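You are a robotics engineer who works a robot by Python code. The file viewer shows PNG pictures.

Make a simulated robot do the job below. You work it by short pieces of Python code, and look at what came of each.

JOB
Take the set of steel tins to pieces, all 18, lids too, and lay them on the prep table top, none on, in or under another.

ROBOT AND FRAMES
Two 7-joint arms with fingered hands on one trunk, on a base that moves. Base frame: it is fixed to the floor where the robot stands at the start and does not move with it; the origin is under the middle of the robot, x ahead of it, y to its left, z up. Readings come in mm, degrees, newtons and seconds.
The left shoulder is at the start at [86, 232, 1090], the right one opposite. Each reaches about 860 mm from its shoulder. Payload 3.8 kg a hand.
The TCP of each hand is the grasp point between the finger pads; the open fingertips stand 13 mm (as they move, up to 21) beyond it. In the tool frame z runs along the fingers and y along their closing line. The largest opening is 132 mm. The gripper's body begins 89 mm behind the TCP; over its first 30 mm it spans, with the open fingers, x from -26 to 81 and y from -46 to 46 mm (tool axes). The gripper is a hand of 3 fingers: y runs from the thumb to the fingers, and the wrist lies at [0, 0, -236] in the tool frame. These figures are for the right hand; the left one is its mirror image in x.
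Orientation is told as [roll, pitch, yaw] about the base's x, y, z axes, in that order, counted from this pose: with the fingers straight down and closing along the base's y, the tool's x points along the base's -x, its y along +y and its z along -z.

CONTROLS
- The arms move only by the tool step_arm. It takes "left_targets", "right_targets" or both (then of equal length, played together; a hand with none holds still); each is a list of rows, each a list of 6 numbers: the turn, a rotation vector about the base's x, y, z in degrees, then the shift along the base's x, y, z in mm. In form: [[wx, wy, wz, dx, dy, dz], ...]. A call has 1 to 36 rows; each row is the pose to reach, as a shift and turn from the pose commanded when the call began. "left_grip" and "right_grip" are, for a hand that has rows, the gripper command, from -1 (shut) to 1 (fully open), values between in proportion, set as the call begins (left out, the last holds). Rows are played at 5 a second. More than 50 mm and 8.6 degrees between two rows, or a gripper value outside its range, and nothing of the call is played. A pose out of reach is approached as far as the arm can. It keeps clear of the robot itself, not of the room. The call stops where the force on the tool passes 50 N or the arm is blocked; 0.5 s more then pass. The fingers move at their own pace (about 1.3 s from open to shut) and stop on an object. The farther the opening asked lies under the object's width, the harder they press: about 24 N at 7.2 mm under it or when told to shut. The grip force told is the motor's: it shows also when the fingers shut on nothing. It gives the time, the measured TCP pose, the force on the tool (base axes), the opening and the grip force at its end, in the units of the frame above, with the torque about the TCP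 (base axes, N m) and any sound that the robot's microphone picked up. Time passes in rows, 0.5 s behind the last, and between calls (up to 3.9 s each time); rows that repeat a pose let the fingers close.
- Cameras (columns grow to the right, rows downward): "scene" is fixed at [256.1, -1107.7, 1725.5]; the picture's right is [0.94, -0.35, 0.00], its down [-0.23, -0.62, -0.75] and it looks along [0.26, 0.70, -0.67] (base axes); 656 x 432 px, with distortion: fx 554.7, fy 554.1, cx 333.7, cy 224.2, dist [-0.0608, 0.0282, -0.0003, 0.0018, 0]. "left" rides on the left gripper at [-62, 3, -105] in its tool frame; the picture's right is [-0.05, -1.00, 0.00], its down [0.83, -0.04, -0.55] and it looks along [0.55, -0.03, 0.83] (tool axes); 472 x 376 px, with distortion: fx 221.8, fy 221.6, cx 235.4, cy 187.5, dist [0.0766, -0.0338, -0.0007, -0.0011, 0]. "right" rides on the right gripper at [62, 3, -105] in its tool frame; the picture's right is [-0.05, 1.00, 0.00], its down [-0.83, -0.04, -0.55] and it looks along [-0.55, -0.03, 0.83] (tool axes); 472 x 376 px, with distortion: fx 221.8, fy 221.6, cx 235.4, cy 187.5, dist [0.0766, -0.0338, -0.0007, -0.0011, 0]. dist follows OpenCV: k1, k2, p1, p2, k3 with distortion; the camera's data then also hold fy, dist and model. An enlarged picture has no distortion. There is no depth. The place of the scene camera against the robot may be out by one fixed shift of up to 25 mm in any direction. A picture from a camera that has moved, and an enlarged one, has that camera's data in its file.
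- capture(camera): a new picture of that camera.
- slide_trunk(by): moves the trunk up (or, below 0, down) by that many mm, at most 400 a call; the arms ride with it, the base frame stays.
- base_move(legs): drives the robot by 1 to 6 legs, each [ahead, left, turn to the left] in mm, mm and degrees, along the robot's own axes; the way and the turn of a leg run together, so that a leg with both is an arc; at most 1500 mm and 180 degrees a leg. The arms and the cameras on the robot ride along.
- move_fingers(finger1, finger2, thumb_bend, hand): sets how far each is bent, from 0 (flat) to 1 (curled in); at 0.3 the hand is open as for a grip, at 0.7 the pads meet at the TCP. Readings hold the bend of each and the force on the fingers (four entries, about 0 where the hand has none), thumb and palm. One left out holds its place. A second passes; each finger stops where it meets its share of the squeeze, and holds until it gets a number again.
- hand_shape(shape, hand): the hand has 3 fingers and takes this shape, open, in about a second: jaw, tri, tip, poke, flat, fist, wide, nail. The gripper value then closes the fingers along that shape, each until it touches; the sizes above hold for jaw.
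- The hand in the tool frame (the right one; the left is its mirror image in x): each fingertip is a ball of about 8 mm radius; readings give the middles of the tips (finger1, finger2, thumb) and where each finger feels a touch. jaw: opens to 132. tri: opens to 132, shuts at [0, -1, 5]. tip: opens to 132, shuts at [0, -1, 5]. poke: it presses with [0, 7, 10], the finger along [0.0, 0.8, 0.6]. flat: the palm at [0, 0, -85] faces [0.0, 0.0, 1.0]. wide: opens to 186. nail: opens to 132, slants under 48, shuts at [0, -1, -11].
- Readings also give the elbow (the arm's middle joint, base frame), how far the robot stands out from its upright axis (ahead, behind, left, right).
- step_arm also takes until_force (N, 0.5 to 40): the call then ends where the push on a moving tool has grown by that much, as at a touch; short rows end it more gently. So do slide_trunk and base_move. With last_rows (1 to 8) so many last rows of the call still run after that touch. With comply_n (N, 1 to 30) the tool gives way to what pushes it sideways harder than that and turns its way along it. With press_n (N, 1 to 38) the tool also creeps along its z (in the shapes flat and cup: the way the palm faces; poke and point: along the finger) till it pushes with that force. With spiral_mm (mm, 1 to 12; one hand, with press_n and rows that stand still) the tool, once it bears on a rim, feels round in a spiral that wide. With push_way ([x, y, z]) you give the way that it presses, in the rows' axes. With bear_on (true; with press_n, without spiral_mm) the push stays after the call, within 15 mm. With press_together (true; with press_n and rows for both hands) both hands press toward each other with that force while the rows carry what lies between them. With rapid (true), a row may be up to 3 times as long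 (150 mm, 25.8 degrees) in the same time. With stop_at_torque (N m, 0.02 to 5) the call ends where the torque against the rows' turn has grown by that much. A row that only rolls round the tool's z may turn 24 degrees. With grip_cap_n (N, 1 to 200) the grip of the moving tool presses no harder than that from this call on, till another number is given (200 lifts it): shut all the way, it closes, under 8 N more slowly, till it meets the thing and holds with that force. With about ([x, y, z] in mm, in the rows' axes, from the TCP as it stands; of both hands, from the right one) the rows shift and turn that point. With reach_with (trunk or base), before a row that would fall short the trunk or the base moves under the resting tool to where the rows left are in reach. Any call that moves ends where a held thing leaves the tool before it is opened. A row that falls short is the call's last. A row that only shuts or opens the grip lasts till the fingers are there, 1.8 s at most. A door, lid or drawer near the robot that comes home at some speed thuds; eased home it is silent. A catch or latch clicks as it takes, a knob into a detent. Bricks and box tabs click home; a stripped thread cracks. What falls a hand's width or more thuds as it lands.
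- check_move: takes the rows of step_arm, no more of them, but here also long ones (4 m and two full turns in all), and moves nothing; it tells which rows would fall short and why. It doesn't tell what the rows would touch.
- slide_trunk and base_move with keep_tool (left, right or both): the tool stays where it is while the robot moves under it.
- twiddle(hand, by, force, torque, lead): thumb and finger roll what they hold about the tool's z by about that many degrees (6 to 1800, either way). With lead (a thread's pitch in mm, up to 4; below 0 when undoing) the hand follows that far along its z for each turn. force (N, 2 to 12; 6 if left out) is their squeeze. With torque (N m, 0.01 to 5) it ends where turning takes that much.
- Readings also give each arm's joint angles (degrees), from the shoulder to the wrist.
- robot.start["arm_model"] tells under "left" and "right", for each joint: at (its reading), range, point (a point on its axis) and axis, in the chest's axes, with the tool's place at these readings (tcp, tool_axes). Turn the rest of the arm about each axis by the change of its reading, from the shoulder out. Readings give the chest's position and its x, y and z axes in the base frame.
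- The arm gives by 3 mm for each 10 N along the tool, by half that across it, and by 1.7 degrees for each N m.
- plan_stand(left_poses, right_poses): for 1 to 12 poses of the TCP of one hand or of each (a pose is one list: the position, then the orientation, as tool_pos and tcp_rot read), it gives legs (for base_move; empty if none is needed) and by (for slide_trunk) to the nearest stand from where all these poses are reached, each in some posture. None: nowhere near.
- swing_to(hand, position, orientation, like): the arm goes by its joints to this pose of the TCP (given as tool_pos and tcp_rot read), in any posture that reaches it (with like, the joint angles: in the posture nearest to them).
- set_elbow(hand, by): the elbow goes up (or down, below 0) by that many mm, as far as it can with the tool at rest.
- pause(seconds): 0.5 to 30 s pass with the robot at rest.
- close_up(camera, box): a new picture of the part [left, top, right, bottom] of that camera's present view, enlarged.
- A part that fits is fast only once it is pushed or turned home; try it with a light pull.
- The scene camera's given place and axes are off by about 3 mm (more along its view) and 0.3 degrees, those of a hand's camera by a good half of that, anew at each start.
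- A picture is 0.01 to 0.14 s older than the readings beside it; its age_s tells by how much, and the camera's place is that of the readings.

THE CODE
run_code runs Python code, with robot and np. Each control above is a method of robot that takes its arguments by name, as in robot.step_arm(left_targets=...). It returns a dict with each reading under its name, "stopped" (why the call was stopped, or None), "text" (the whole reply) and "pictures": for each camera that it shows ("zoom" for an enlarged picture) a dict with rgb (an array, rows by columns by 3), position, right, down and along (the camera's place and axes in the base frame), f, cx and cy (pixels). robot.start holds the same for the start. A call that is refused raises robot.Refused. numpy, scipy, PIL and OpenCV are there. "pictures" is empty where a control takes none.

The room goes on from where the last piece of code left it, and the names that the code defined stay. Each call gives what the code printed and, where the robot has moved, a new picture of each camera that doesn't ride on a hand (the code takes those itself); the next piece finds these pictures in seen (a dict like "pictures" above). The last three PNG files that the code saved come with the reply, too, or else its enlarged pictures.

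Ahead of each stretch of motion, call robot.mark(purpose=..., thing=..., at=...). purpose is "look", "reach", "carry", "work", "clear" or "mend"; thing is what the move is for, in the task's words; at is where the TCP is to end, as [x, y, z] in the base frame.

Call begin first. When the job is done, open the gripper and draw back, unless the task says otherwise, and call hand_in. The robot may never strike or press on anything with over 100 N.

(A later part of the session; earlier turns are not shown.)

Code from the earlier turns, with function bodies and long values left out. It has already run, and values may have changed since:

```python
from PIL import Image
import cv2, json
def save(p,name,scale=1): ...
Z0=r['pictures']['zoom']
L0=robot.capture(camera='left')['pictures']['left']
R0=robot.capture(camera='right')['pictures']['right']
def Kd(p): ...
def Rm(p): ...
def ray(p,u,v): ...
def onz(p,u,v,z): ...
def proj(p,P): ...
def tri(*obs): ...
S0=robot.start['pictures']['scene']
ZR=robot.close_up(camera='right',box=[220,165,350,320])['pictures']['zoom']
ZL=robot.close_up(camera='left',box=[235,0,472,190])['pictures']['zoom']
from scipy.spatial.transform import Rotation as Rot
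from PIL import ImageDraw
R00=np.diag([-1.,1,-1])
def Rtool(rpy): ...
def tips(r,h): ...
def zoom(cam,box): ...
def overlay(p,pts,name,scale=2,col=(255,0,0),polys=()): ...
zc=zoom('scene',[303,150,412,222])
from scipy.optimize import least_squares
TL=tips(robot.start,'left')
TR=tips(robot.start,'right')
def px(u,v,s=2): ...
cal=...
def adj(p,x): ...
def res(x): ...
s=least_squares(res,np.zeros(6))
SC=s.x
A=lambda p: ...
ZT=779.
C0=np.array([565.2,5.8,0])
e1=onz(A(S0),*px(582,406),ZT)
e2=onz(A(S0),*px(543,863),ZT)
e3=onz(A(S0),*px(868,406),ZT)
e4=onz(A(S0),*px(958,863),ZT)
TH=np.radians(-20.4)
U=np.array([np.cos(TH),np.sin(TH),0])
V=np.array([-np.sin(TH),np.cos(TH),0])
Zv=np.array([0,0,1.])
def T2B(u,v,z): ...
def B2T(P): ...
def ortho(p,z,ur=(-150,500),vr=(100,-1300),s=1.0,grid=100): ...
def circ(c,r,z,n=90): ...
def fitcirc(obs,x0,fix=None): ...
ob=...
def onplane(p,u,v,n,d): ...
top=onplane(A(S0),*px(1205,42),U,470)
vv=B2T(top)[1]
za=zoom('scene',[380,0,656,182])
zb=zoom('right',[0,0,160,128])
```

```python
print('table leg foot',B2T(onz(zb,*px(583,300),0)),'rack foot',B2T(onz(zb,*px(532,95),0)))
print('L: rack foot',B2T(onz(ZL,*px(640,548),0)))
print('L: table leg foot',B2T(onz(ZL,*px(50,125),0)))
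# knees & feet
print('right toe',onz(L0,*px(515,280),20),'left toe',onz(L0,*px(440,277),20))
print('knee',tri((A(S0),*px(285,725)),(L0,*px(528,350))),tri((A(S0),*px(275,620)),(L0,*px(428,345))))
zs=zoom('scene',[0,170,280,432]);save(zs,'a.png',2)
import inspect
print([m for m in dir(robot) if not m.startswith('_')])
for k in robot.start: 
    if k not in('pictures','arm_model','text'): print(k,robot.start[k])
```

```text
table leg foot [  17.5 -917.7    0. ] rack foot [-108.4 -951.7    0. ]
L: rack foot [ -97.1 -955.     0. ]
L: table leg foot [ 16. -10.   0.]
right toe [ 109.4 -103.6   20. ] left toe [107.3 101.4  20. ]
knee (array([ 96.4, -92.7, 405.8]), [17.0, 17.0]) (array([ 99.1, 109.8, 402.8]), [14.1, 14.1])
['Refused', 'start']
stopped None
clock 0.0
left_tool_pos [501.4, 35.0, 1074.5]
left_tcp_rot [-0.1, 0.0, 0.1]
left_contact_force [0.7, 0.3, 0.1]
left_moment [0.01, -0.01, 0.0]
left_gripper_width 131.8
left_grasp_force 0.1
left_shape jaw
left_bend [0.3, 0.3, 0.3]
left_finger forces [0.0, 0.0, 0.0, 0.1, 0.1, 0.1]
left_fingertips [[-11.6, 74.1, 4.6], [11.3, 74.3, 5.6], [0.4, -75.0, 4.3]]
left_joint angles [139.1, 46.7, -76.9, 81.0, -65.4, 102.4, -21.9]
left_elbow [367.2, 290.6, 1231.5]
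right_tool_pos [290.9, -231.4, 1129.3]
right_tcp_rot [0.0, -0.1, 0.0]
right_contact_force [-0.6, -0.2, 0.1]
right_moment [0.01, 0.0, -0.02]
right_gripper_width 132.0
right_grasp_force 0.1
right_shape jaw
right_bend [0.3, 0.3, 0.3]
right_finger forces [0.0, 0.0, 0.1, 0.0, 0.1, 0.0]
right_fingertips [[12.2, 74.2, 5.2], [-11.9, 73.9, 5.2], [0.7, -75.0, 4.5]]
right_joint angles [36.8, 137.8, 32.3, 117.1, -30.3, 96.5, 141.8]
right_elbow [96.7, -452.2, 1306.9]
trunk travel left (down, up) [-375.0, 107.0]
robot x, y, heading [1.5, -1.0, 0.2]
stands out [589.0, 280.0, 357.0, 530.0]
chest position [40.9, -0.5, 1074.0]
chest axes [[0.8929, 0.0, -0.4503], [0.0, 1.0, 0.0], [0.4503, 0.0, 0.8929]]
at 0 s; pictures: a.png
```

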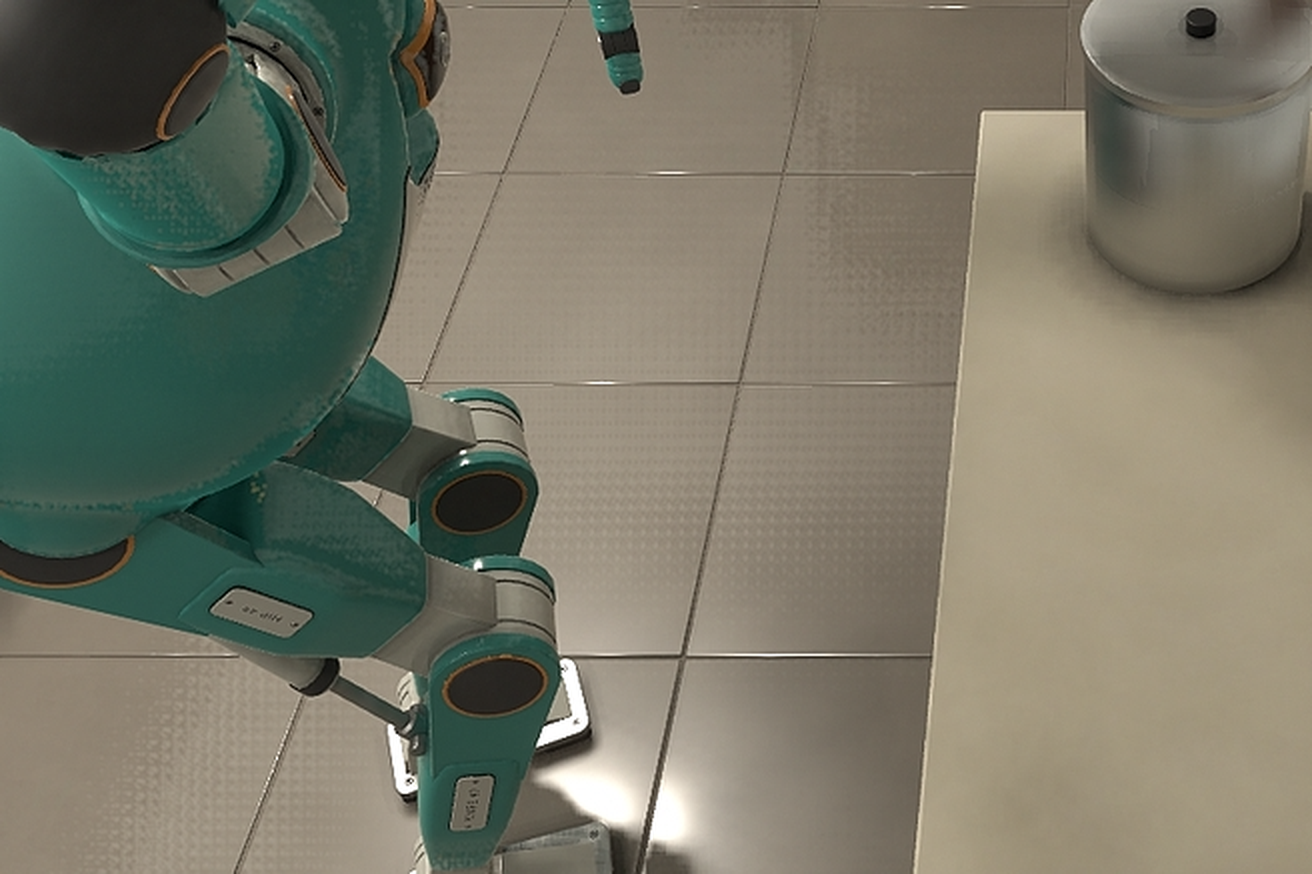

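```python
AM=robot.start['arm_model']
def fk(h,q,full=False):
    m=AM[h];R=np.eye(3);t=np.zeros(3);pts=[]
    for i in range(7):
        a=np.array(m['axis'][i]);a=a/np.linalg.norm(a);p=np.array(m['point'][i])
        pts.append(R@p+t)
        Ri=Rot.from_rotvec(a*np.radians(q[i]-m['at'][i])).as_matrix()
        t=R@(p-Ri@p)+t;R=R@Ri
    P=R@np.array(m['tcp'])+t;Rt=R@np.array(m['tool_axes']).T
    return (P,Rt,np.array(pts)) if full else (P,Rt)
def chest_at(u,v,head=0,z=1074.):
    Rz=Rot.from_euler('z',np.degrees(TH)+head,degrees=True).as_matrix()
    return T2B(u,v,0)+Rz@np.array([39.4,0,z]),Rz@np.array(robot.start['chest axes']).T
def ik(h,ch,P,R,q0,w=0.02):
    cp,cR=ch;Pc=cR.T@(P-cp);Rc=cR.T@R
    lo,hi=np.array(AM[h]['range']).T;mid=(lo+hi)/2
    def f(q):
        p,r=fk(h,q);return np.r_[p-Pc,3*np.degrees(Rot.from_matrix(r@Rc.T).as_rotvec()),w*(q-q0)]
    s=least_squares(f,np.clip(q0,lo+3,hi-3),bounds=(lo+2,hi-2),max_nfev=60)
    p,r,pts=fk(h,s.x,True)
    return s.x,np.linalg.norm(s.fun[:6]),pts@cR.T+cp
def Rtab(yaw,tilt=0,tdir=0):
    # hand yaw against the table, fingers leaned by tilt toward table direction tdir (0 = to the wall)
    Rz=Rot.from_euler('z',np.degrees(TH)+yaw,degrees=True).as_matrix()
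    a=TH+np.radians(tdir);ax=np.array([np.sin(a),-np.cos(a),0])
    return Rot.from_rotvec(ax*np.radians(tilt)).as_matrix()@Rz@R00
print(Rtab(0,30)[:,2]@U,Rtab(0,30)[:,2])
rng=np.random.default_rng(0)
def survey(h,ch,P,R,n=10):
    lo,hi=np.array(AM[h]['range']).T;out=[]
    for k in range(n):
        q0=np.array(AM[h]['at']) if k==0 else lo+(hi-lo)*rng.uniform(.2,.8,7)
        q,e,pts=ik(h,ch,P,R,q0)
        if e<1: out.append((k,q,B2T(pts[3])))
    return out
ch=chest_at(-280,-330)
for h in('left','right'):
  print(h)
  for nm,P,R in[('tin v0',T2B(170,-131,975),Rtab(0)),('tin v180',T2B(170,-131,975),Rtab(180)),('tin v90',T2B(170,-131,975),Rtab(90)),('tin v-90',T2B(170,-131,975),Rtab(-90)),('tin t0',T2B(170,-131,975),Rtab(0,30)),('tin t180',T2B(170,-131,975),Rtab(180,30))]:
    o=survey(h,ch,P,R,5)
    print(nm)
    for x in o[:3]:print('   ',x)
```

```text
0.49999999999999983 [ 0.5 -0.2 -0.9]
left
tin v0
    (0, array([127. ,  78.1, -79.4, 114.2, -69.4,  92.3, -25.4]), array([  17.5,  125.3, 1189.2]))
    (1, array([-19. , 145. ,  57.2, 105. , 126. , -76.4, 141. ]), array([ -33.3,   82.1, 1264.2]))
    (2, array([ 98.8,  67.7, -40.5, 113.3, -79.2, 113. , -19.5]), array([  51.8,  115.5, 1089.9]))
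tin v180
    (0, array([ 144.6,   78. , -102.2,  114.2,  -64.4,   82.8,  150.5]), array([   0.8,  114.3, 1235.8]))
    (1, array([-19.1, 145. ,  57.3, 105. , -54. ,  76.5, 141. ]), array([ -33.2,   82.2, 1264. ]))
    (2, array([ 98.8,  67.7, -40.5, 113.3, -79.2, 113. , 160.5]), array([  51.8,  115.5, 1089.9]))
tin v90
    (0, array([134.6,  78.5, -89.3, 114.3, -67.3,  88.1,  62.9]), array([  10.2,  121.8, 1209.7]))
    (1, array([  98.8,   67.7,  -40.5,  113.4,  100.8, -113. , -109.5]), array([  51.8,  115.5, 1089.9]))
    (2, array([164.6, -21. , 129.2, 113.7,  67.1,  85.2, -51.5]), array([ -36.4, -347. , 1224.6]))
tin v-90
    (0, array([ 120.1,   77.1,  -70.4,  114.1,  -71.3,   96.2, -114. ]), array([  24.4,  126.8, 1169.7]))
    (2, array([164.6, -21. , 129.2, 113.7,  67.1,  85.2, 128.5]), array([ -36.4, -347. , 1224.6]))
    (3, array([ 109.3,   73.8,  -55.8,  113.8,  -74.7,  103.4, -111.8]), array([  36.7,  125.4, 1134.5]))
tin t0
    (0, array([126. ,  87.3, -76.8, 140.6, -97.2,  82.1,  -6.2]), array([ -23.1,  158.4, 1187.7]))
    (1, array([  84.6,   67.2,  -24.1,  139. ,   75.8, -113. ,  168.1]), array([  32.8,  133.9, 1042.1]))
    (2, array([  84.6,   67.2,  -24.1,  139. ,   75.8, -113. ,  168.1]), array([  32.8,  134. , 1042. ]))
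tin t180
    (0, array([  90.1,   73.9,  -32.3,  139.3, -101.5,  105.1,  170. ]), array([  19.8,  148.5, 1078.2]))
    (1, array([  9.9, 145. ,  31.1, 133.9,  97.7, -48.3, -10.5]), array([-106. ,   84.8, 1313.5]))
    (2, array([  84.7,   67.1,  -24.1,  139. ,   75.8, -113. ,  -11.9]), array([  32.9,  133.9, 1042.2]))
right
tin v0
    (1, array([ 123.8,   -0.6,  -45.4,   54. ,   73.2, -113. ,  -12.5]), array([  82.1, -395.6, 1102.9]))
    (3, array([ 124.2,   -0.2,  -46.6,   54. , -105.4,  112.3,  167.7]), array([  82.7, -396.8, 1105.6]))
    (4, array([ 123.8,   -0.7,  -45.4,   54. , -106.8,  113. ,  167.5]), array([  82.1, -395.5, 1103. ]))
tin v180
    (2, array([ 125.7,    1.1,  -50.3,   54.1, -101.3,  110.2,  -11.8]), array([  84.1, -400.4, 1113.9]))
    (3, array([ 123.8,   -0.7,  -45.4,   54. ,   73.2, -113. ,  167.4]), array([  82. , -395.5, 1102.9]))
tin v90
tin v-90
    (1, array([ 126.2,    1.6,  -51.6,   54.1,   80.2, -109.5,   78.4]), array([  84.5, -401.7, 1117. ]))
    (2, array([ 139.3,    7.9,  -79.2,   54.6,  -70.6,   93.4, -102.9]), array([  76.3, -413.8, 1183.8]))
    (4, array([ 127.4,    2.5,  -54.4,   54.3,  -96.6,  107.8, -101.3]), array([  85.2, -404.2, 1123.7]))
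tin t0
    (1, array([ 144.1,   11.6,  -83.9,   82.6,  -94.2,   86.6, -167.7]), array([  71.4, -427.5, 1213.8]))
    (2, array([ 129.5,    7.5,  -66.4,   82.3,   67.8, -103.3,    8.3]), array([  93.6, -424.3, 1137.5]))
    (3, array([141.8,  11.3, -81.1,  82.6,  83.1, -89.2,  12. ]), array([  76.7, -428.3, 1202.7]))
tin t180
    (3, array([ 129.5,    7.5,  -66.3,   82.3, -112.3,  103.3,    8.3]), array([  93.5, -424. , 1137.1]))
    (4, array([146. ,  11.8, -86. ,  82.6, -92.1,  84.5,  12.4]), array([  66.9, -426.6, 1222.4]))
at 0 s; pictures: none, as the robot has not moved
```

```python
for u in(240,260,283,300):
    P=onplane(A(S0),*px(812,133),U,u);print(B2T(P),proj(R0,P))
print('rack leg top visible',B2T(onplane(R0,*px(0,8),U,-108)))
print('table leg',B2T(onplane(R0,*px(0,125),U,17)))
zz=zoom('right',[200,250,472,376]);save(zz,'a.png',2)
zz=zoom('scene',[540,0,656,77]);save(zz,'b.png',2)
```

```text
[ 240.  -238.6 1287.1] [[195.6 534. ]]
[ 260.   -94.9 1217.9] [[293.7 501. ]]
[ 283.    70.3 1138.4] [[362.  435.9]]
[ 300.   192.4 1079.6] [[393.7 402.7]]
rack leg top visible [-108.  -967.   438.2]
table leg [  17.  -917.6  533.4]
at 0 s; pictures: a.png, b.png
```

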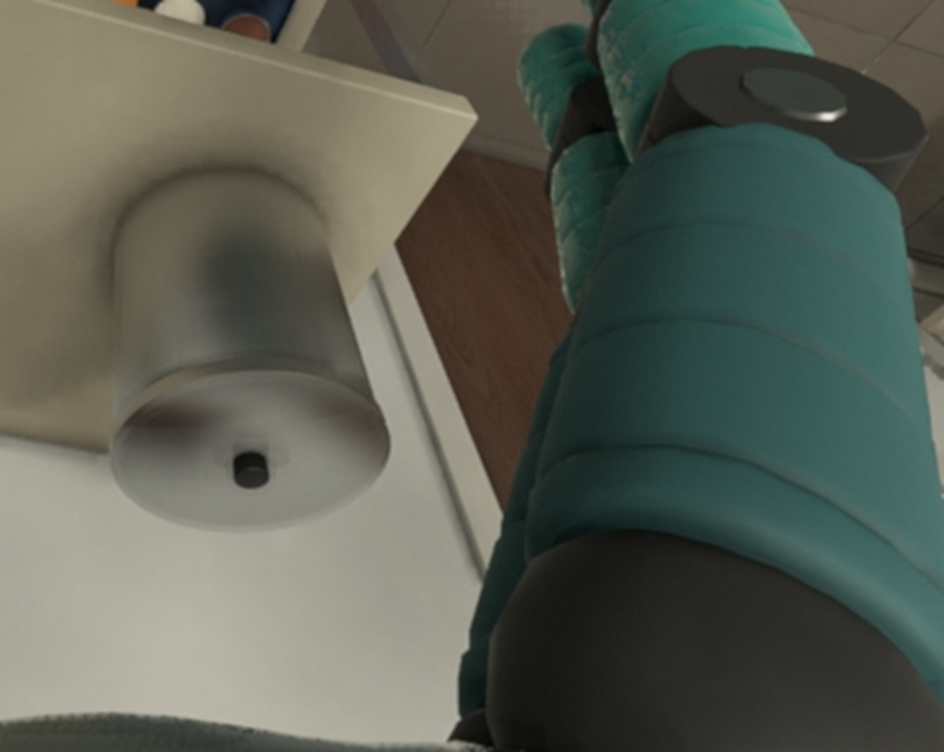

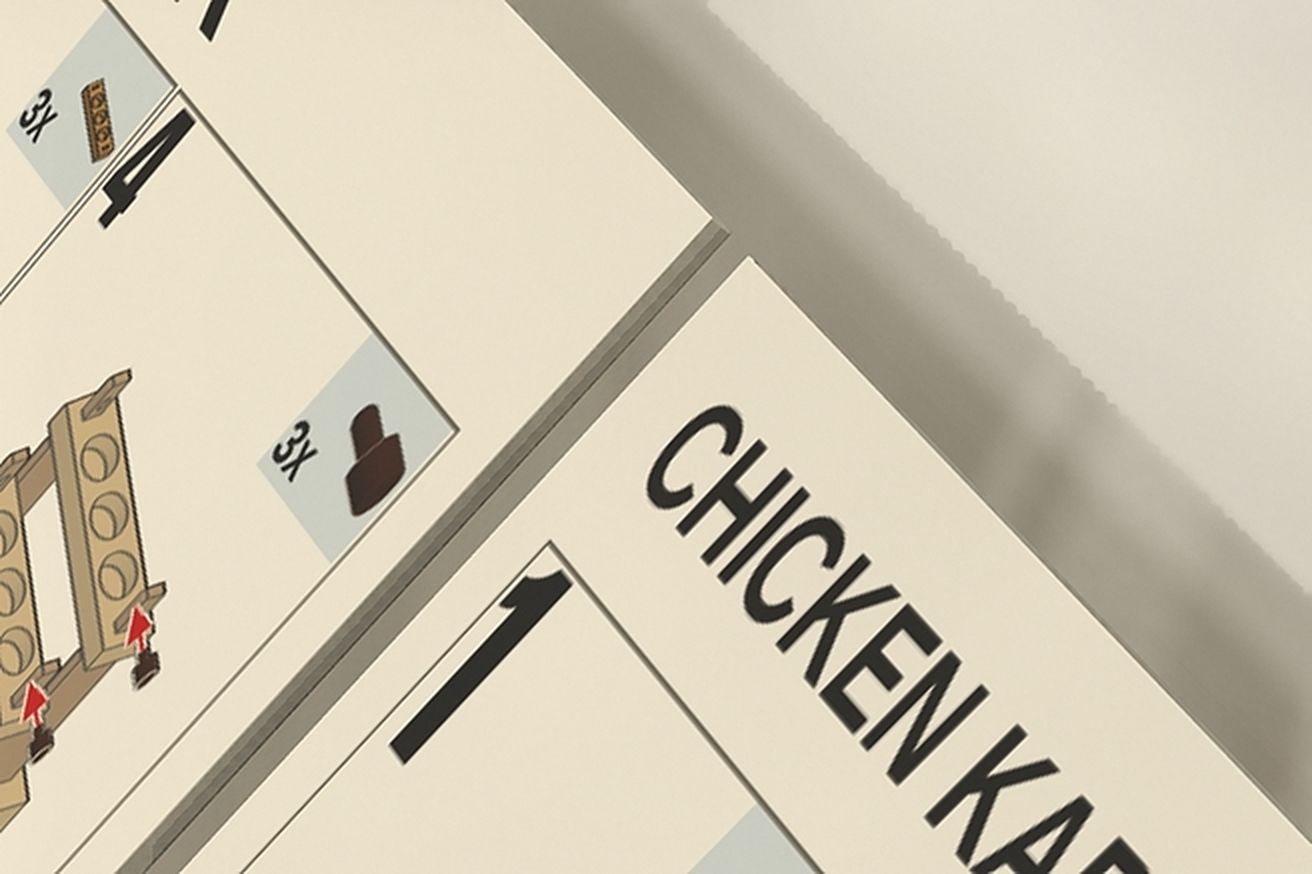

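```python
def leg_to(r,u,v,head):
    x,y,h=r['robot x, y, heading'];G=T2B(u,v,0)
    d=Rot.from_euler('z',-h,degrees=True).apply([G[0]-x,G[1]-y,0])[:2]
    th=np.radians(head-h)
    if abs(th)<1e-4: return [d[0],d[1],0]
    Vm=np.array([[np.sin(th),-(1-np.cos(th))],[1-np.cos(th),np.sin(th)]])/th
    w=np.linalg.solve(Vm,d);return [float(w[0]),float(w[1]),float(np.degrees(th))]
leg=leg_to(robot.start,-350,-370,-20.4);print(leg,T2B(-350,-370,0))
robot.mark(purpose='reach',thing='set of steel tins',at=T2B(150,-335,1074).tolist())
r=robot.base_move(legs=[leg]);last=r
print(r['text'])
print('base',B2T([*r['robot x, y, heading'][:2],0]),'L',B2T(r['left_tool_pos']),'R',B2T(r['right_tool_pos']))
R1=robot.capture(camera='right')['pictures']['right']; save(R1,'r.png',2)
L1=robot.capture(camera='left')['pictures']['left']; save(L1,'l.png',2)
```

```text
[144.02987901516147, -196.9670233928304, -20.599999999999998] [ 108.2 -219.     0. ]
clock: 2.4
left_tool_pos: [588.4, -355.7, 1074.6]
left_tcp_rot: [0.0, 0.1, -20.6]
left_contact_force: [0.0, 0.0, 0.1]
left_moment: [0.0, -0.03, -0.02]
left_gripper_width: 131.8
left_grasp_force: 0.1
left_shape: jaw
left_bend: [0.3, 0.3, 0.3]
left_finger forces: [0.0, 0.0, 0.0, 0.0, 0.0, 0.0]
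left_fingertips: [[-11.6, 74.1, 4.6], [11.3, 74.3, 5.6], [0.4, -75.0, 4.3]]
left_joint angles: [139.1, 46.7, -76.9, 81.0, -65.4, 102.4, -21.9]
left_elbow: [556.0, -70.0, 1230.8]
right_tool_pos: [296.8, -533.7, 1131.1]
right_tcp_rot: [0.0, -0.1, -20.7]
right_contact_force: [-0.3, -0.4, -1.0]
right_moment: [0.0, 0.01, 0.02]
right_gripper_width: 132.0
right_grasp_force: 0.0
right_shape: jaw
right_bend: [0.3, 0.3, 0.3]
right_finger forces: [0.0, 0.1, 0.1, 0.0, 0.0, 0.1]
right_fingertips: [[12.2, 74.2, 5.2], [-11.9, 73.9, 5.2], [0.7, -75.0, 4.5]]
right_joint angles: [36.8, 137.8, 32.3, 117.1, -30.2, 96.5, 141.8]
right_elbow: [40.6, -672.9, 1306.9]
trunk travel left (down, up): [-375.0, 107.0]
robot x, y, heading: [106.5, -216.5, -20.6]
stands out: [589.0, 280.0, 358.0, 529.0]
chest position: [144.8, -227.2, 1074.6]
chest axes: [[0.8354, -0.3153, -0.4502], [0.3527, 0.9357, -0.0008], [0.4215, -0.1582, 0.8929]]
base [-352.4 -368.2    0. ] L [ 147.8 -330.7 1074.6] R [ -63.5 -599.2 1131.1]
at 2 s; pictures: scene, r.png, l.png
```

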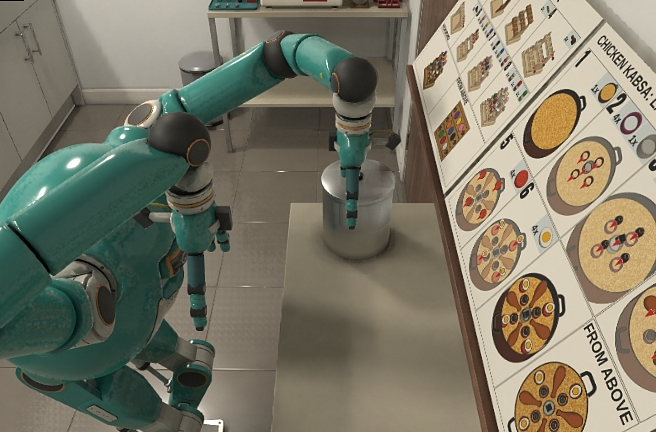

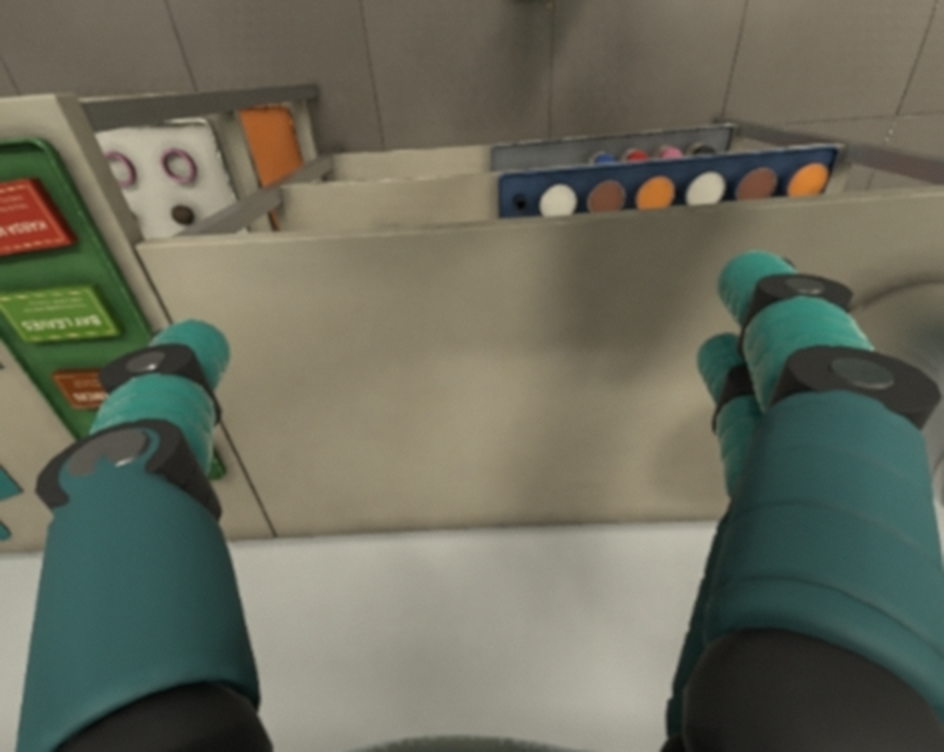

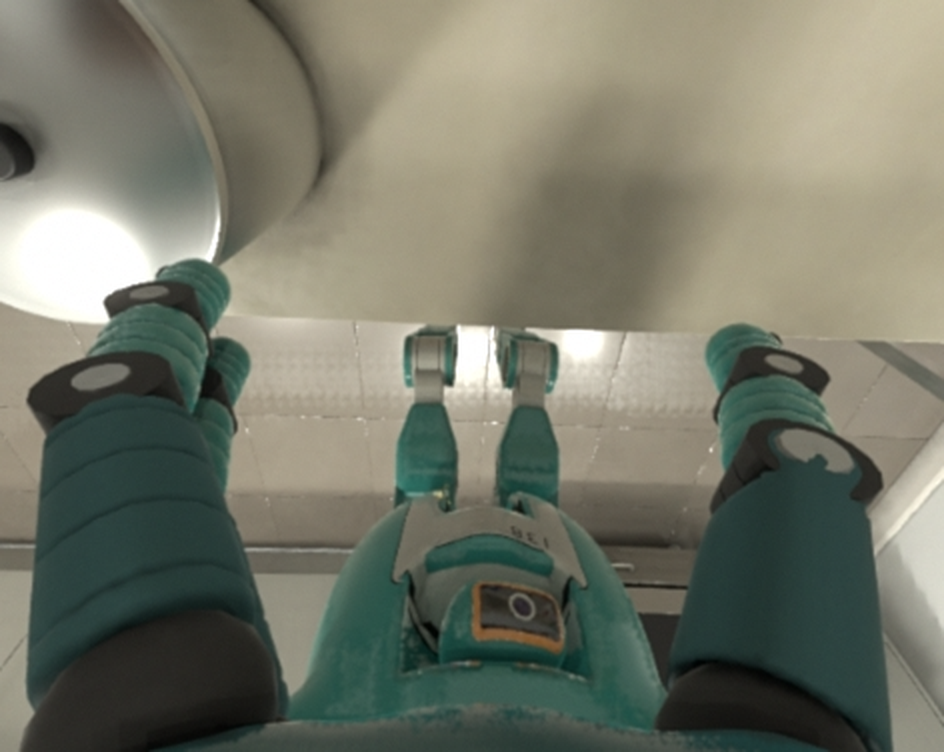

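```python
for q in[(135,245),(275,536),(700,520),(500,225),(940,188),(75,95)]: print(q,B2T(onz(R1,*px(*q),ZT)))
zl=zoom('left',[0,30,130,134]);save(zl,'a.png',2)
ortho(R1,ZT).save('b.png')
print(proj(zl,[[679,-175.8,972],[679,-175.8,961]])*2)
```

```text
(135, 245) [   0.8 -939.9  779. ]
(275, 536) [ 466.9 -941.4  779. ]
(700, 520) [ 465.  -275.8  779. ]
(500, 225) [  -2.1 -572.8  779. ]
(940, 188) [  -7.7 -162.7  779. ]
(75, 95) [-125.6 -928.7  779. ]
[[-62.8 325.4]
 [ 18.7 311.5]]
at 2 s; pictures: a.png, b.png
```

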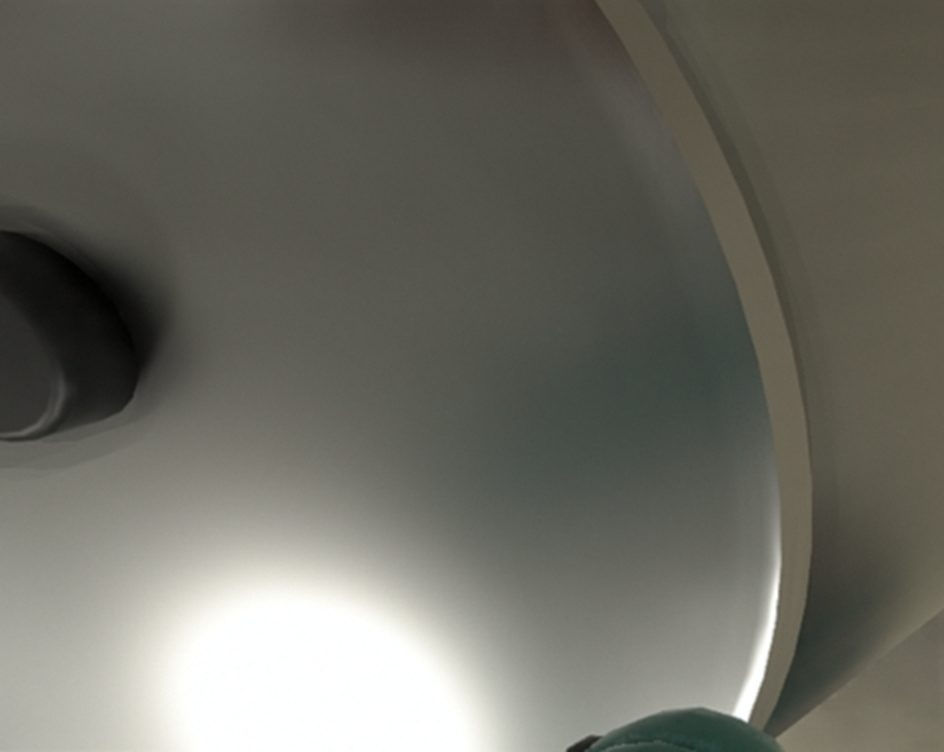

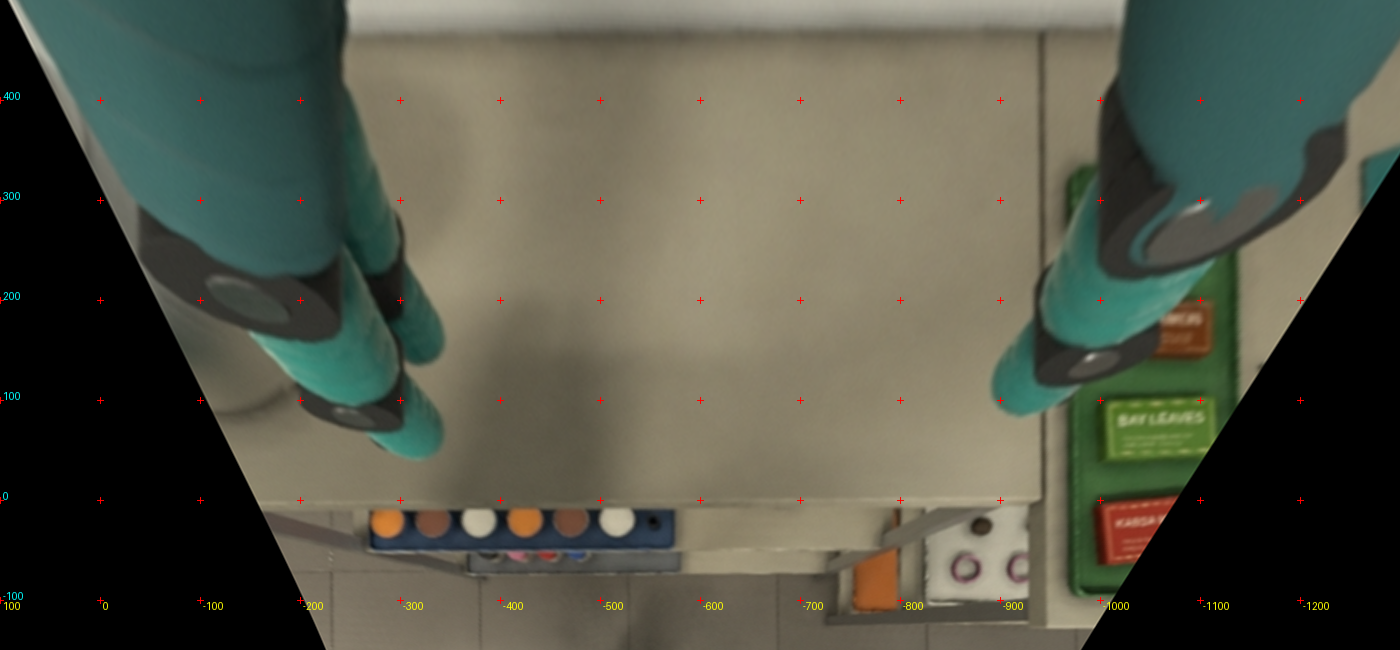

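```python
from scipy.spatial.transform import Slerp
def pose(h): return np.array(last[h+'_tool_pos'],float),Rtool(last[h+'_tcp_rot'])
def path(P0,R0,wps,v=42,w=7.5,blend=25,ease=True):
    # via points (P,R) -> list of poses, corners rounded, eased at both ends
    Ps=[P0]+[np.array(p,float) for p,_ in wps];Rs=[R0]
    for _,R in wps: Rs.append(Rs[-1] if R is None else R)
    L=[max(np.linalg.norm(Ps[i+1]-Ps[i])/v,np.degrees(Rot.from_matrix(Rs[i+1]@Rs[i].T).magnitude())/w,1e-3) for i in range(len(wps))]
    S=np.r_[0,np.cumsum(L)];sl=Slerp(S,Rot.from_matrix(np.array(Rs)));Ps=np.array(Ps)
    n=int(np.ceil(S[-1]+(1.0 if ease and S[-1]>1 else 0)));n=max(n,1)
    st=np.ones(n)
    if ease and n>=3: st[0]=.55;st[-1]=.45
    ss=np.minimum(np.cumsum(st)/st.sum()*S[-1],S[-1])
    return [(np.array([np.interp(s,S,Ps[:,k]) for k in range(3)]),sl(s).as_matrix()) for s in ss]
def rows_of(P0,R0,poses): return [list(map(float,np.r_[Rot.from_matrix(R@R0.T).as_rotvec(degrees=True),P-P0])) for P,R in poses]
CMD={}
def cmdpose(h):
    P,R=pose(h)
    if h in CMD and np.linalg.norm(CMD[h][0]-P)<6 and np.degrees(Rot.from_matrix(CMD[h][1]@R.T).magnitude())<4: return CMD[h]
    return P,R
def brief(r,hs=('left','right')):
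    for h in hs:
        print(h,'T',B2T(r[h+'_tool_pos']),'rot',r[h+'_tcp_rot'],'F',r[h+'_contact_force'],'M',r[h+'_moment'],'w',r[h+'_gripper_width'],'gf',r[h+'_grasp_force'],'ff',r[h+'_finger forces'],'\n    elbow',B2T(r[h+'_elbow']),'q',r[h+'_joint angles'])
    ex=[l for l in r['text'].split('\n') if not l.startswith(('left_','right_','trunk tr','robot x','stands','chest','clock'))]
    print('  t',r['clock'],'stopped',r['stopped'],ex)
def go(left=None,right=None,lg=None,rg=None,v=42,w=7.5,hold=0,check=False,ease=True,quiet=False,**kw):
    global last
    a={};pl={}
    for h,wp in(('left',left),('right',right)):
        if wp is not None:
            P0,R0=cmdpose(h);pl[h]=(P0,R0,path(P0,R0,wp,v,w,ease=ease) if len(wp) else [(P0,R0)])
    n=max(len(x[2]) for x in pl.values())+hold
    for h,(P0,R0,ps) in pl.items():
        ps=ps+[ps[-1]]*(n-len(ps));a[h+'_targets']=rows_of(P0,R0,ps)
    if check:
        c=robot.check_move(**a);print(n,'rows',c['text']);return c
    if lg is not None:a['left_grip']=float(lg)
    if rg is not None:a['right_grip']=float(rg)
    r=robot.step_arm(**a,**kw);last=r
    for h,(P0,R0,ps) in pl.items():
        if r['stopped'] is None and not any(k in kw for k in('press_n','comply_n')): CMD[h]=ps[-1]
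        else: CMD.pop(h,None)
    if not quiet or r['stopped']: brief(r,list(pl))
    return r
def gw(w,full=132.): return 2*w/full-1
def cap(h): return robot.capture(camera=h)['pictures'][h]
def mark(p,t,at): robot.mark(purpose=p,thing=t,at=[round(float(x),1) for x in at])
K1=np.array([679,-175.8,972.])
RL30=Rtab(0,30)
pre=K1-RL30[:,2]*55+[0,0,5]
go(left=[(pre,RL30)],check=True)
mark('reach','lid of tin 1',pre)
last=robot.hand_shape(shape='tip',hand='left');print(last['left_fingertips'],last['left_bend'])
r=go(left=[(pre,RL30)],lg=gw(50))
print(r['left_fingertips'],r['left_bend'])
L2=cap('left');overlay(L2,np.r_[tips(r,'left'),[K1]],'l.png')
```

```text
6 rows every row is in reach
left fingertips at the last pose, as now bent (base frame): [[691.0, -103.0, 1026.0], [672.0, -96.0, 1014.0], [629.0, -239.0, 1021.0]]
[[-11.6, 74.1, 4.6], [11.3, 74.3, 5.6], [0.4, -75.0, 4.3]] [0.3, 0.3, 0.3]
left T [ 143.5 -129.7 1025. ] rot [-0.3, -30.3, -20.2] F [0.3, 0.6, -0.2] M [0.01, -0.01, 0.01] w 55.5 gf 10.1 ff [0.1, 0.0, 0.0, 0.0, 0.0, 0.1] 
    elbow [-115.4  134.4 1191.8] q [128.2, 91.7, -75.0, 128.8, -91.3, 82.5, -21.9]
  t 5.0 stopped None ["left joints allow a turn about the tool's z of: [150.0, -190.0]"]
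[[-11.8, 34.0, 5.7], [11.6, 34.0, 6.4], [0.4, -38.5, 5.5]] [0.54, 0.54, 0.53]
at 5 s; pictures: scene, l.png
```

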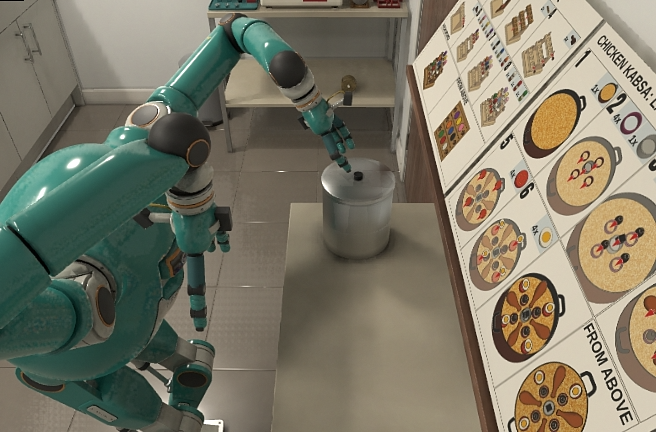

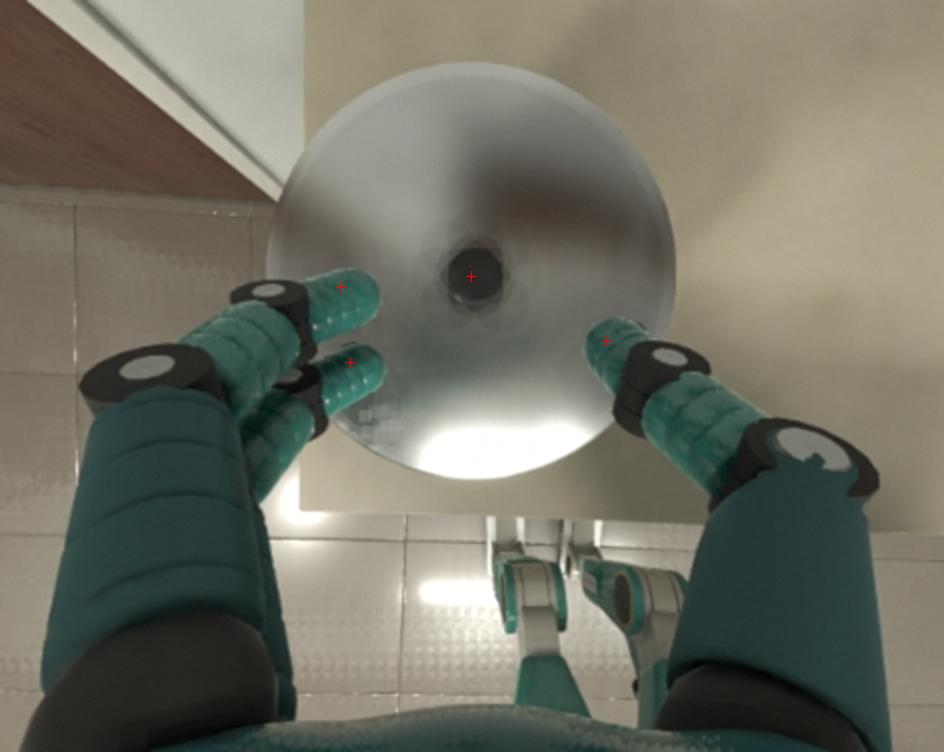

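```python
zk=zoom('left',[198,105,277,168])
g=zk['rgb'].astype(float).mean(2);m=(g<np.percentile(g,30)*0.62).astype('u1')
n,lab,st,ce=cv2.connectedComponentsWithStats(m);i=1+np.argmax(st[1:,4]);print(ce[i],st[i])
X,e=tri((zk,*ce[i]),(A(zc),*px(665,295)));print(X,e,B2T(X),onz(zk,*ce[i],972))
save(zk,'a.png',2)
ob=[(A(zc),*px(*q)) for q in[(219,350),(1108,365),(650,92),(665,630),(330,540),(300,203),(1000,195),(1000,545)]]+[(L2,*px(*q)) for q in[(266,270),(677,270),(472,62),(472,479)]]+[(zl,*px(*q)) for q in[(597,0),(735,280),(779,500),(750,690)]]
print(fitcirc(ob,[679,-176,85,955]))
RLm45=Rtab(-45)
K1=np.r_[onz(zk,*ce[i],972)[:2],972]
mark('reach','lid of tin 1',K1+[0,0,25])
last=robot.base_move(legs=[[76,0,0]],keep_tool='left');CMD.clear();brief(last);print(B2T([*last['robot x, y, heading'][:2],0]))
r=go(left=[(K1+[0,0,25],RLm45)],lg=gw(40))
L3=cap('left');overlay(L3,np.r_[tips(r,'left'),[K1]],'l.png')
print(r['left_fingertips'])
```

```text
[236.2 191.8] [  154   112   165   166 20609]
[ 678.5 -177.4  974. ] [0.1, 0.1] [ 170.1 -132.2  974. ] [ 678.9 -177.6  972. ]
(array([ 678.3, -177.5,   83.7,  960.9]), np.float64(1.532881904791907))
left T [ 143.5 -129.6 1024.9] rot [-0.2, -30.2, -20.1] F [0.6, 0.6, -0.7] M [0.01, 0.02, 0.01] w 49.8 gf 0.0 ff [0.1, 0.0, 0.1, 0.0, 0.1, 0.0] 
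    elbow [ -75.1  147.2 1196.6] q [130.2, 98.7, -70.0, 142.4, -85.2, 85.5, -14.5]
right T [  11.7 -600.7 1129.2] rot [0.0, 0.0, -20.7] F [0.1, 0.1, -0.6] M [0.0, 0.02, 0.02] w 132.0 gf 0.1 ff [0.0, 0.0, 0.1, 0.0, 0.0, 0.0] 
    elbow [-183.2 -818.9 1309.1] q [36.8, 137.8, 32.3, 117.1, -30.2, 96.5, 141.8]
  t 7.1 stopped None []
[-279.  -363.2    0. ]
left T [ 170.3 -133.3  997.1] rot [-0.1, 0.0, -65.5] F [0.7, 0.8, 0.0] M [0.03, -0.02, 0.02] w 39.6 gf 0.1 ff [0.0, 0.0, 0.1, 0.1, 0.0, 0.1] 
    elbow [   1.8  108.5 1187.8] q [125.3, 83.7, -74.5, 113.6, -67.8, 97.1, -75.0]
  t 9.3 stopped None ["left joints allow a turn about the tool's z of: [100.0, -250.0]"]
[[-11.7, 27.0, 5.9], [12.7, 27.8, 4.7], [-0.5, -29.1, 3.7]]
at 9 s; pictures: scene, a.png, l.png
```

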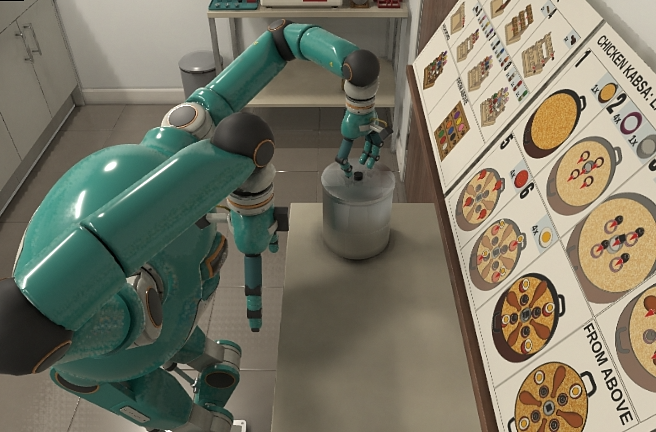

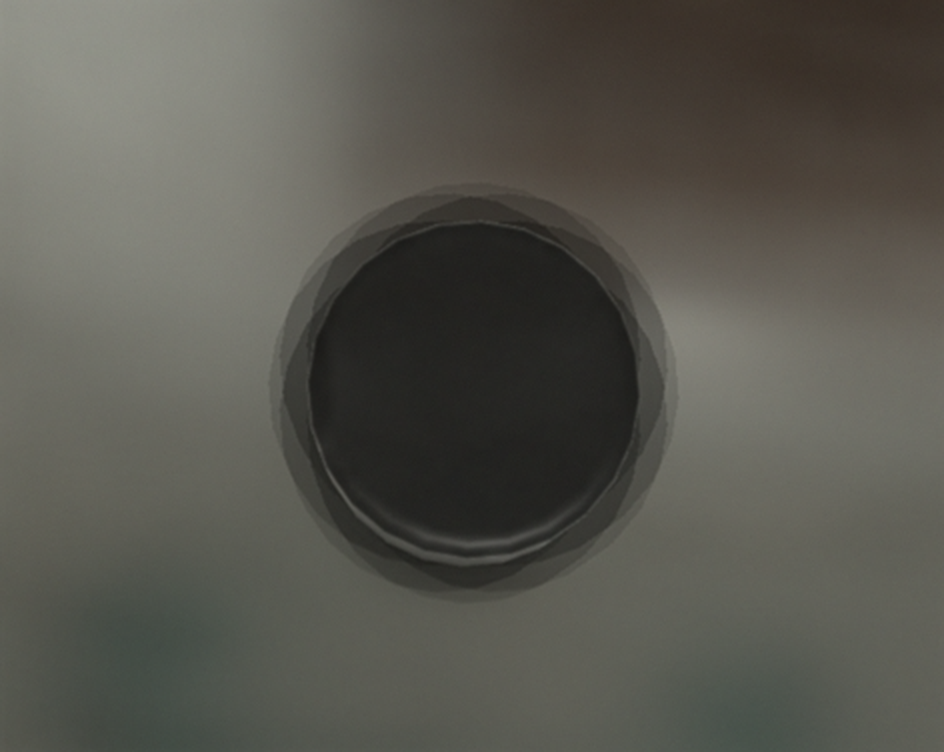

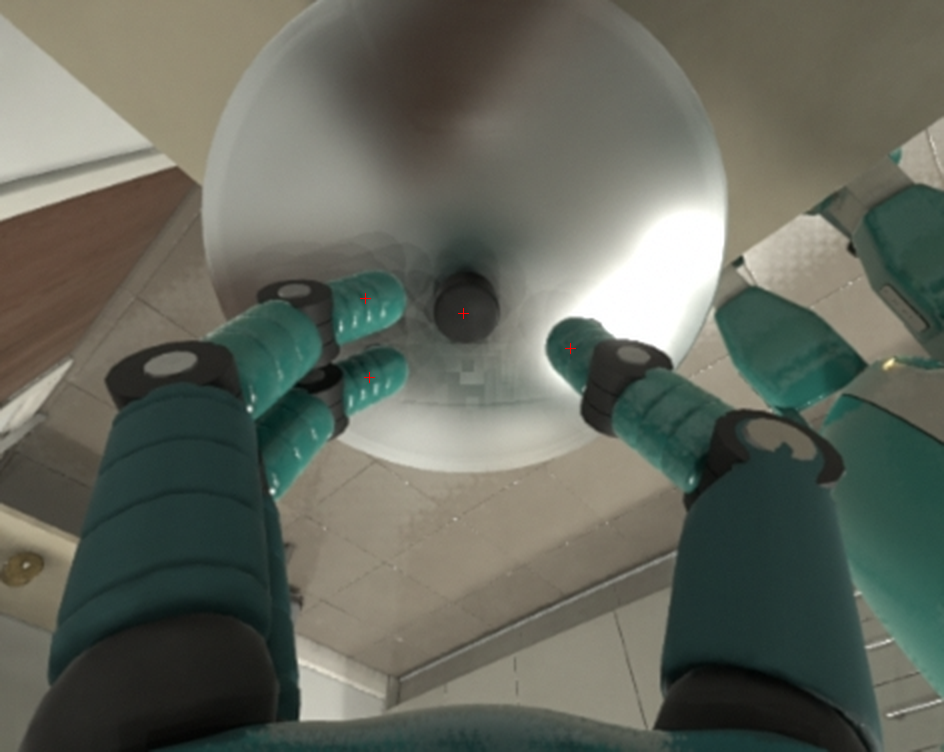

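```python
zk2=zoom('left',[194,122,273,185]);save(zk2,'a.png',2)
zs=zoom('scene',[303,135,412,207]);overlay(A(zs),np.r_[tips(last,'left'),[K1]],'b.png')
K1=np.array([678.6,-177.7,974])
r=go(left=[(np.r_[K1[:2],970],RLm45)],v=8,until_force=2.5)
print(r['left_fingertips'])
```

```text
left T [ 168.9 -132.9  976.8] rot [0.0, 0.0, -65.5] F [-0.2, -0.2, 1.7] M [-0.01, -0.04, 0.0] w 40.1 gf 0.2 ff [0.2, 0.5, 0.1, 0.0, 0.0, 0.0] 
    elbow [  -1.4  113.2 1180. ] q [122.8, 83.9, -74.8, 115.4, -69.8, 94.8, -74.4]
  t 11.0 stopped stopped in row 5 (left hand): the force on the tool changed by as much as was asked; the commanded pose now lies on the row's line, as far along as the tool got ["left joints allow a turn about the tool's z of: [100.0, -250.0]", "stopped in row 5 (left hand): the force on the tool changed by as much as was asked; the commanded pose now lies on the row's line, as far along as the tool got"]
[[-11.7, 27.0, 5.9], [12.7, 27.8, 4.7], [-0.5, -29.1, 3.7]]
at 11 s; pictures: scene, a.png, b.png
```

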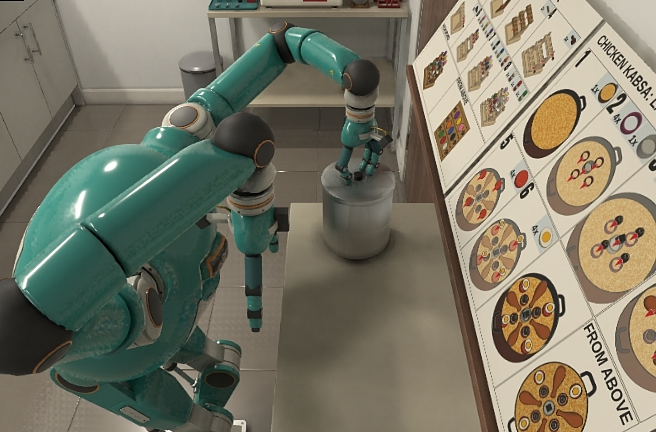

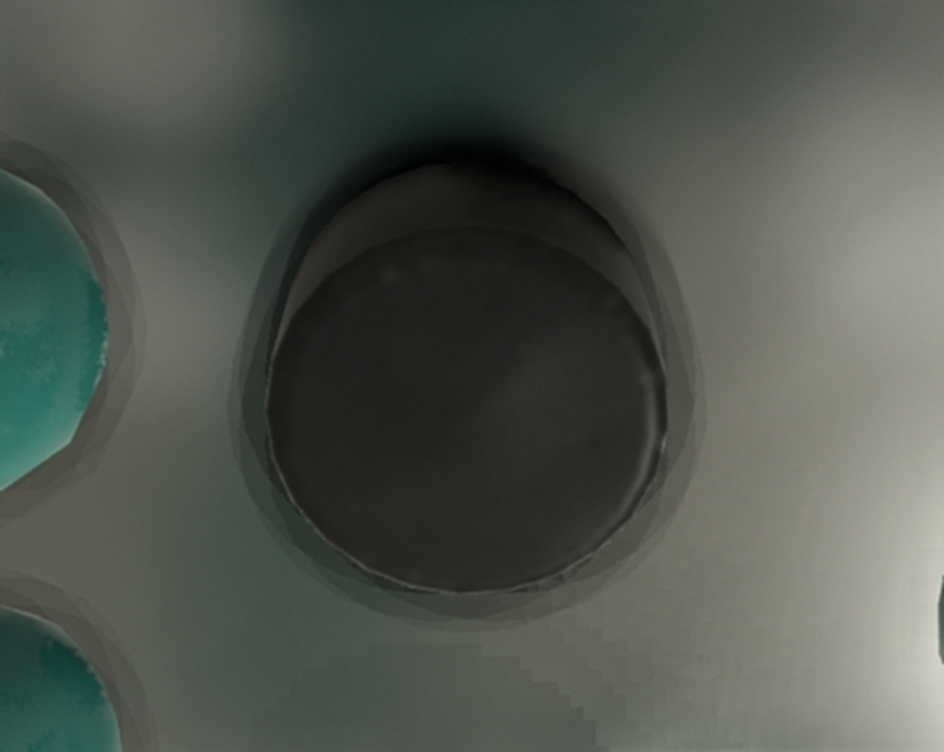

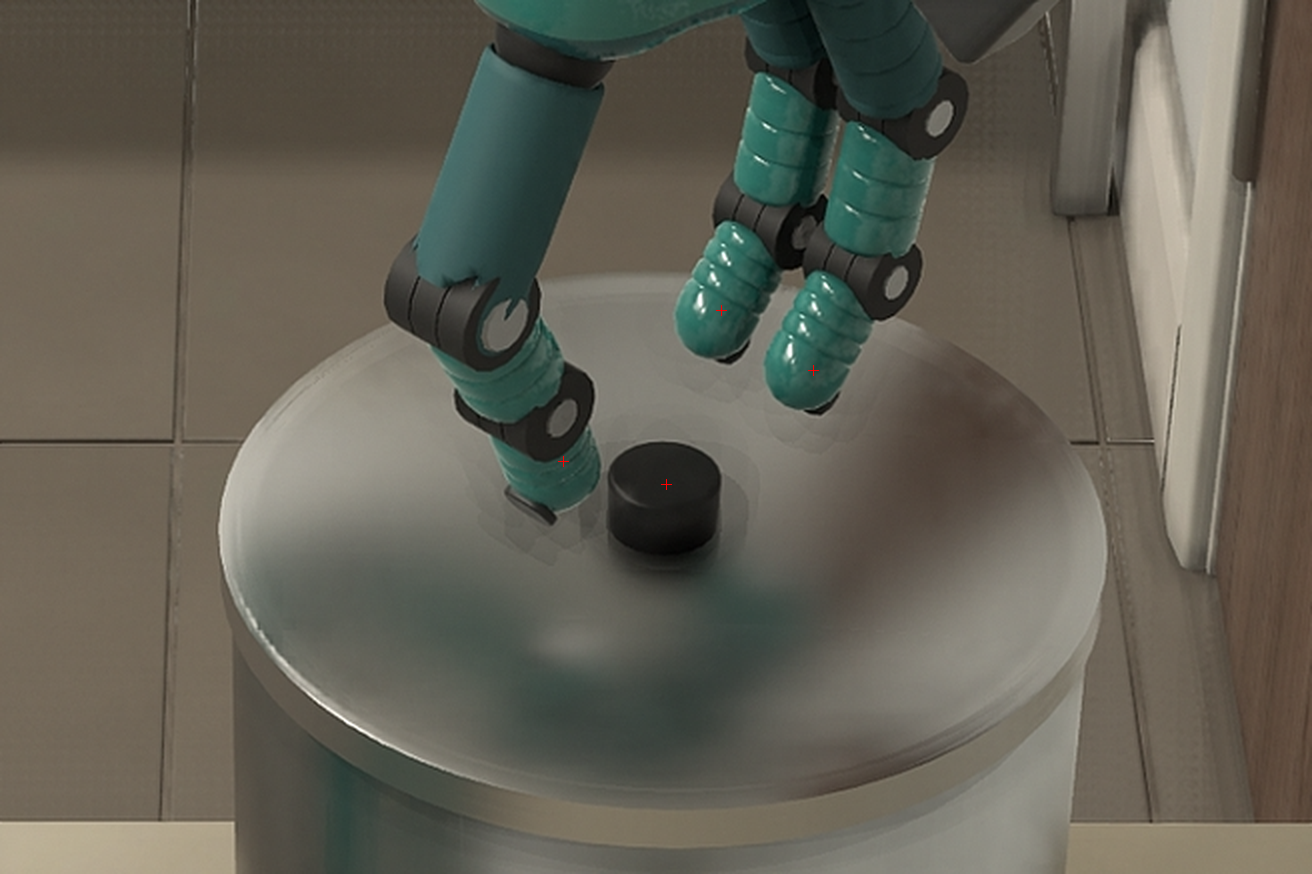

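```python
r=go(left=[(np.r_[K1[:2],977.0],RLm45)],lg=-1,hold=3)
print(r['left_fingertips'],r['left_bend'])
zs=zoom('scene',[303,135,412,207]);save(zs,'a.png',2)
mark('carry','lid of tin 1',K1+[0,0,40])
r=go(left=[(np.r_[K1[:2],984.0],RLm45)],v=3,hold=2)
print(r['left_fingertips'],r['left_bend'])
zs=zoom('scene',[303,135,412,207]);save(zs,'b.png',2)
```

```text
left T [ 169.7 -132.5  977.4] rot [-0.1, 0.0, -65.5] F [0.2, -0.3, 0.1] M [-0.02, 0.0, 0.01] w 13.0 gf 4.1 ff [1.0, 0.9, 0.1, 0.0, 2.4, 0.0] 
    elbow [   2.2  111.8 1177.6] q [122.8, 83.8, -74.8, 115.1, -69.7, 94.9, -74.6]
  t 12.3 stopped None ["left joints allow a turn about the tool's z of: [100.0, -250.0]"]
[[-11.7, 15.2, 4.7], [11.6, 18.2, 6.2], [-0.1, -16.0, 5.3]] [0.66, 0.64, 0.67]
left T [ 170.4 -133.2  982.7] rot [-0.1, -0.2, -65.5] F [2.1, -2.9, -2.2] M [-0.09, -0.05, 0.03] w 10.2 gf 24.4 ff [11.6, 8.9, 0.0, 0.1, 24.2, 0.0] 
    elbow [  -1.1  107.  1176.5] q [123.2, 83.8, -74.3, 114.7, -69.2, 95.5, -74.8]
  t 13.6 stopped None ["left joints allow a turn about the tool's z of: [100.0, -250.0]"]
[[-12.7, 10.1, 4.4], [11.7, 12.6, 3.4], [-0.4, -7.0, 0.8]] [0.7, 0.67, 0.69]
at 14 s; pictures: scene, a.png, b.png
```

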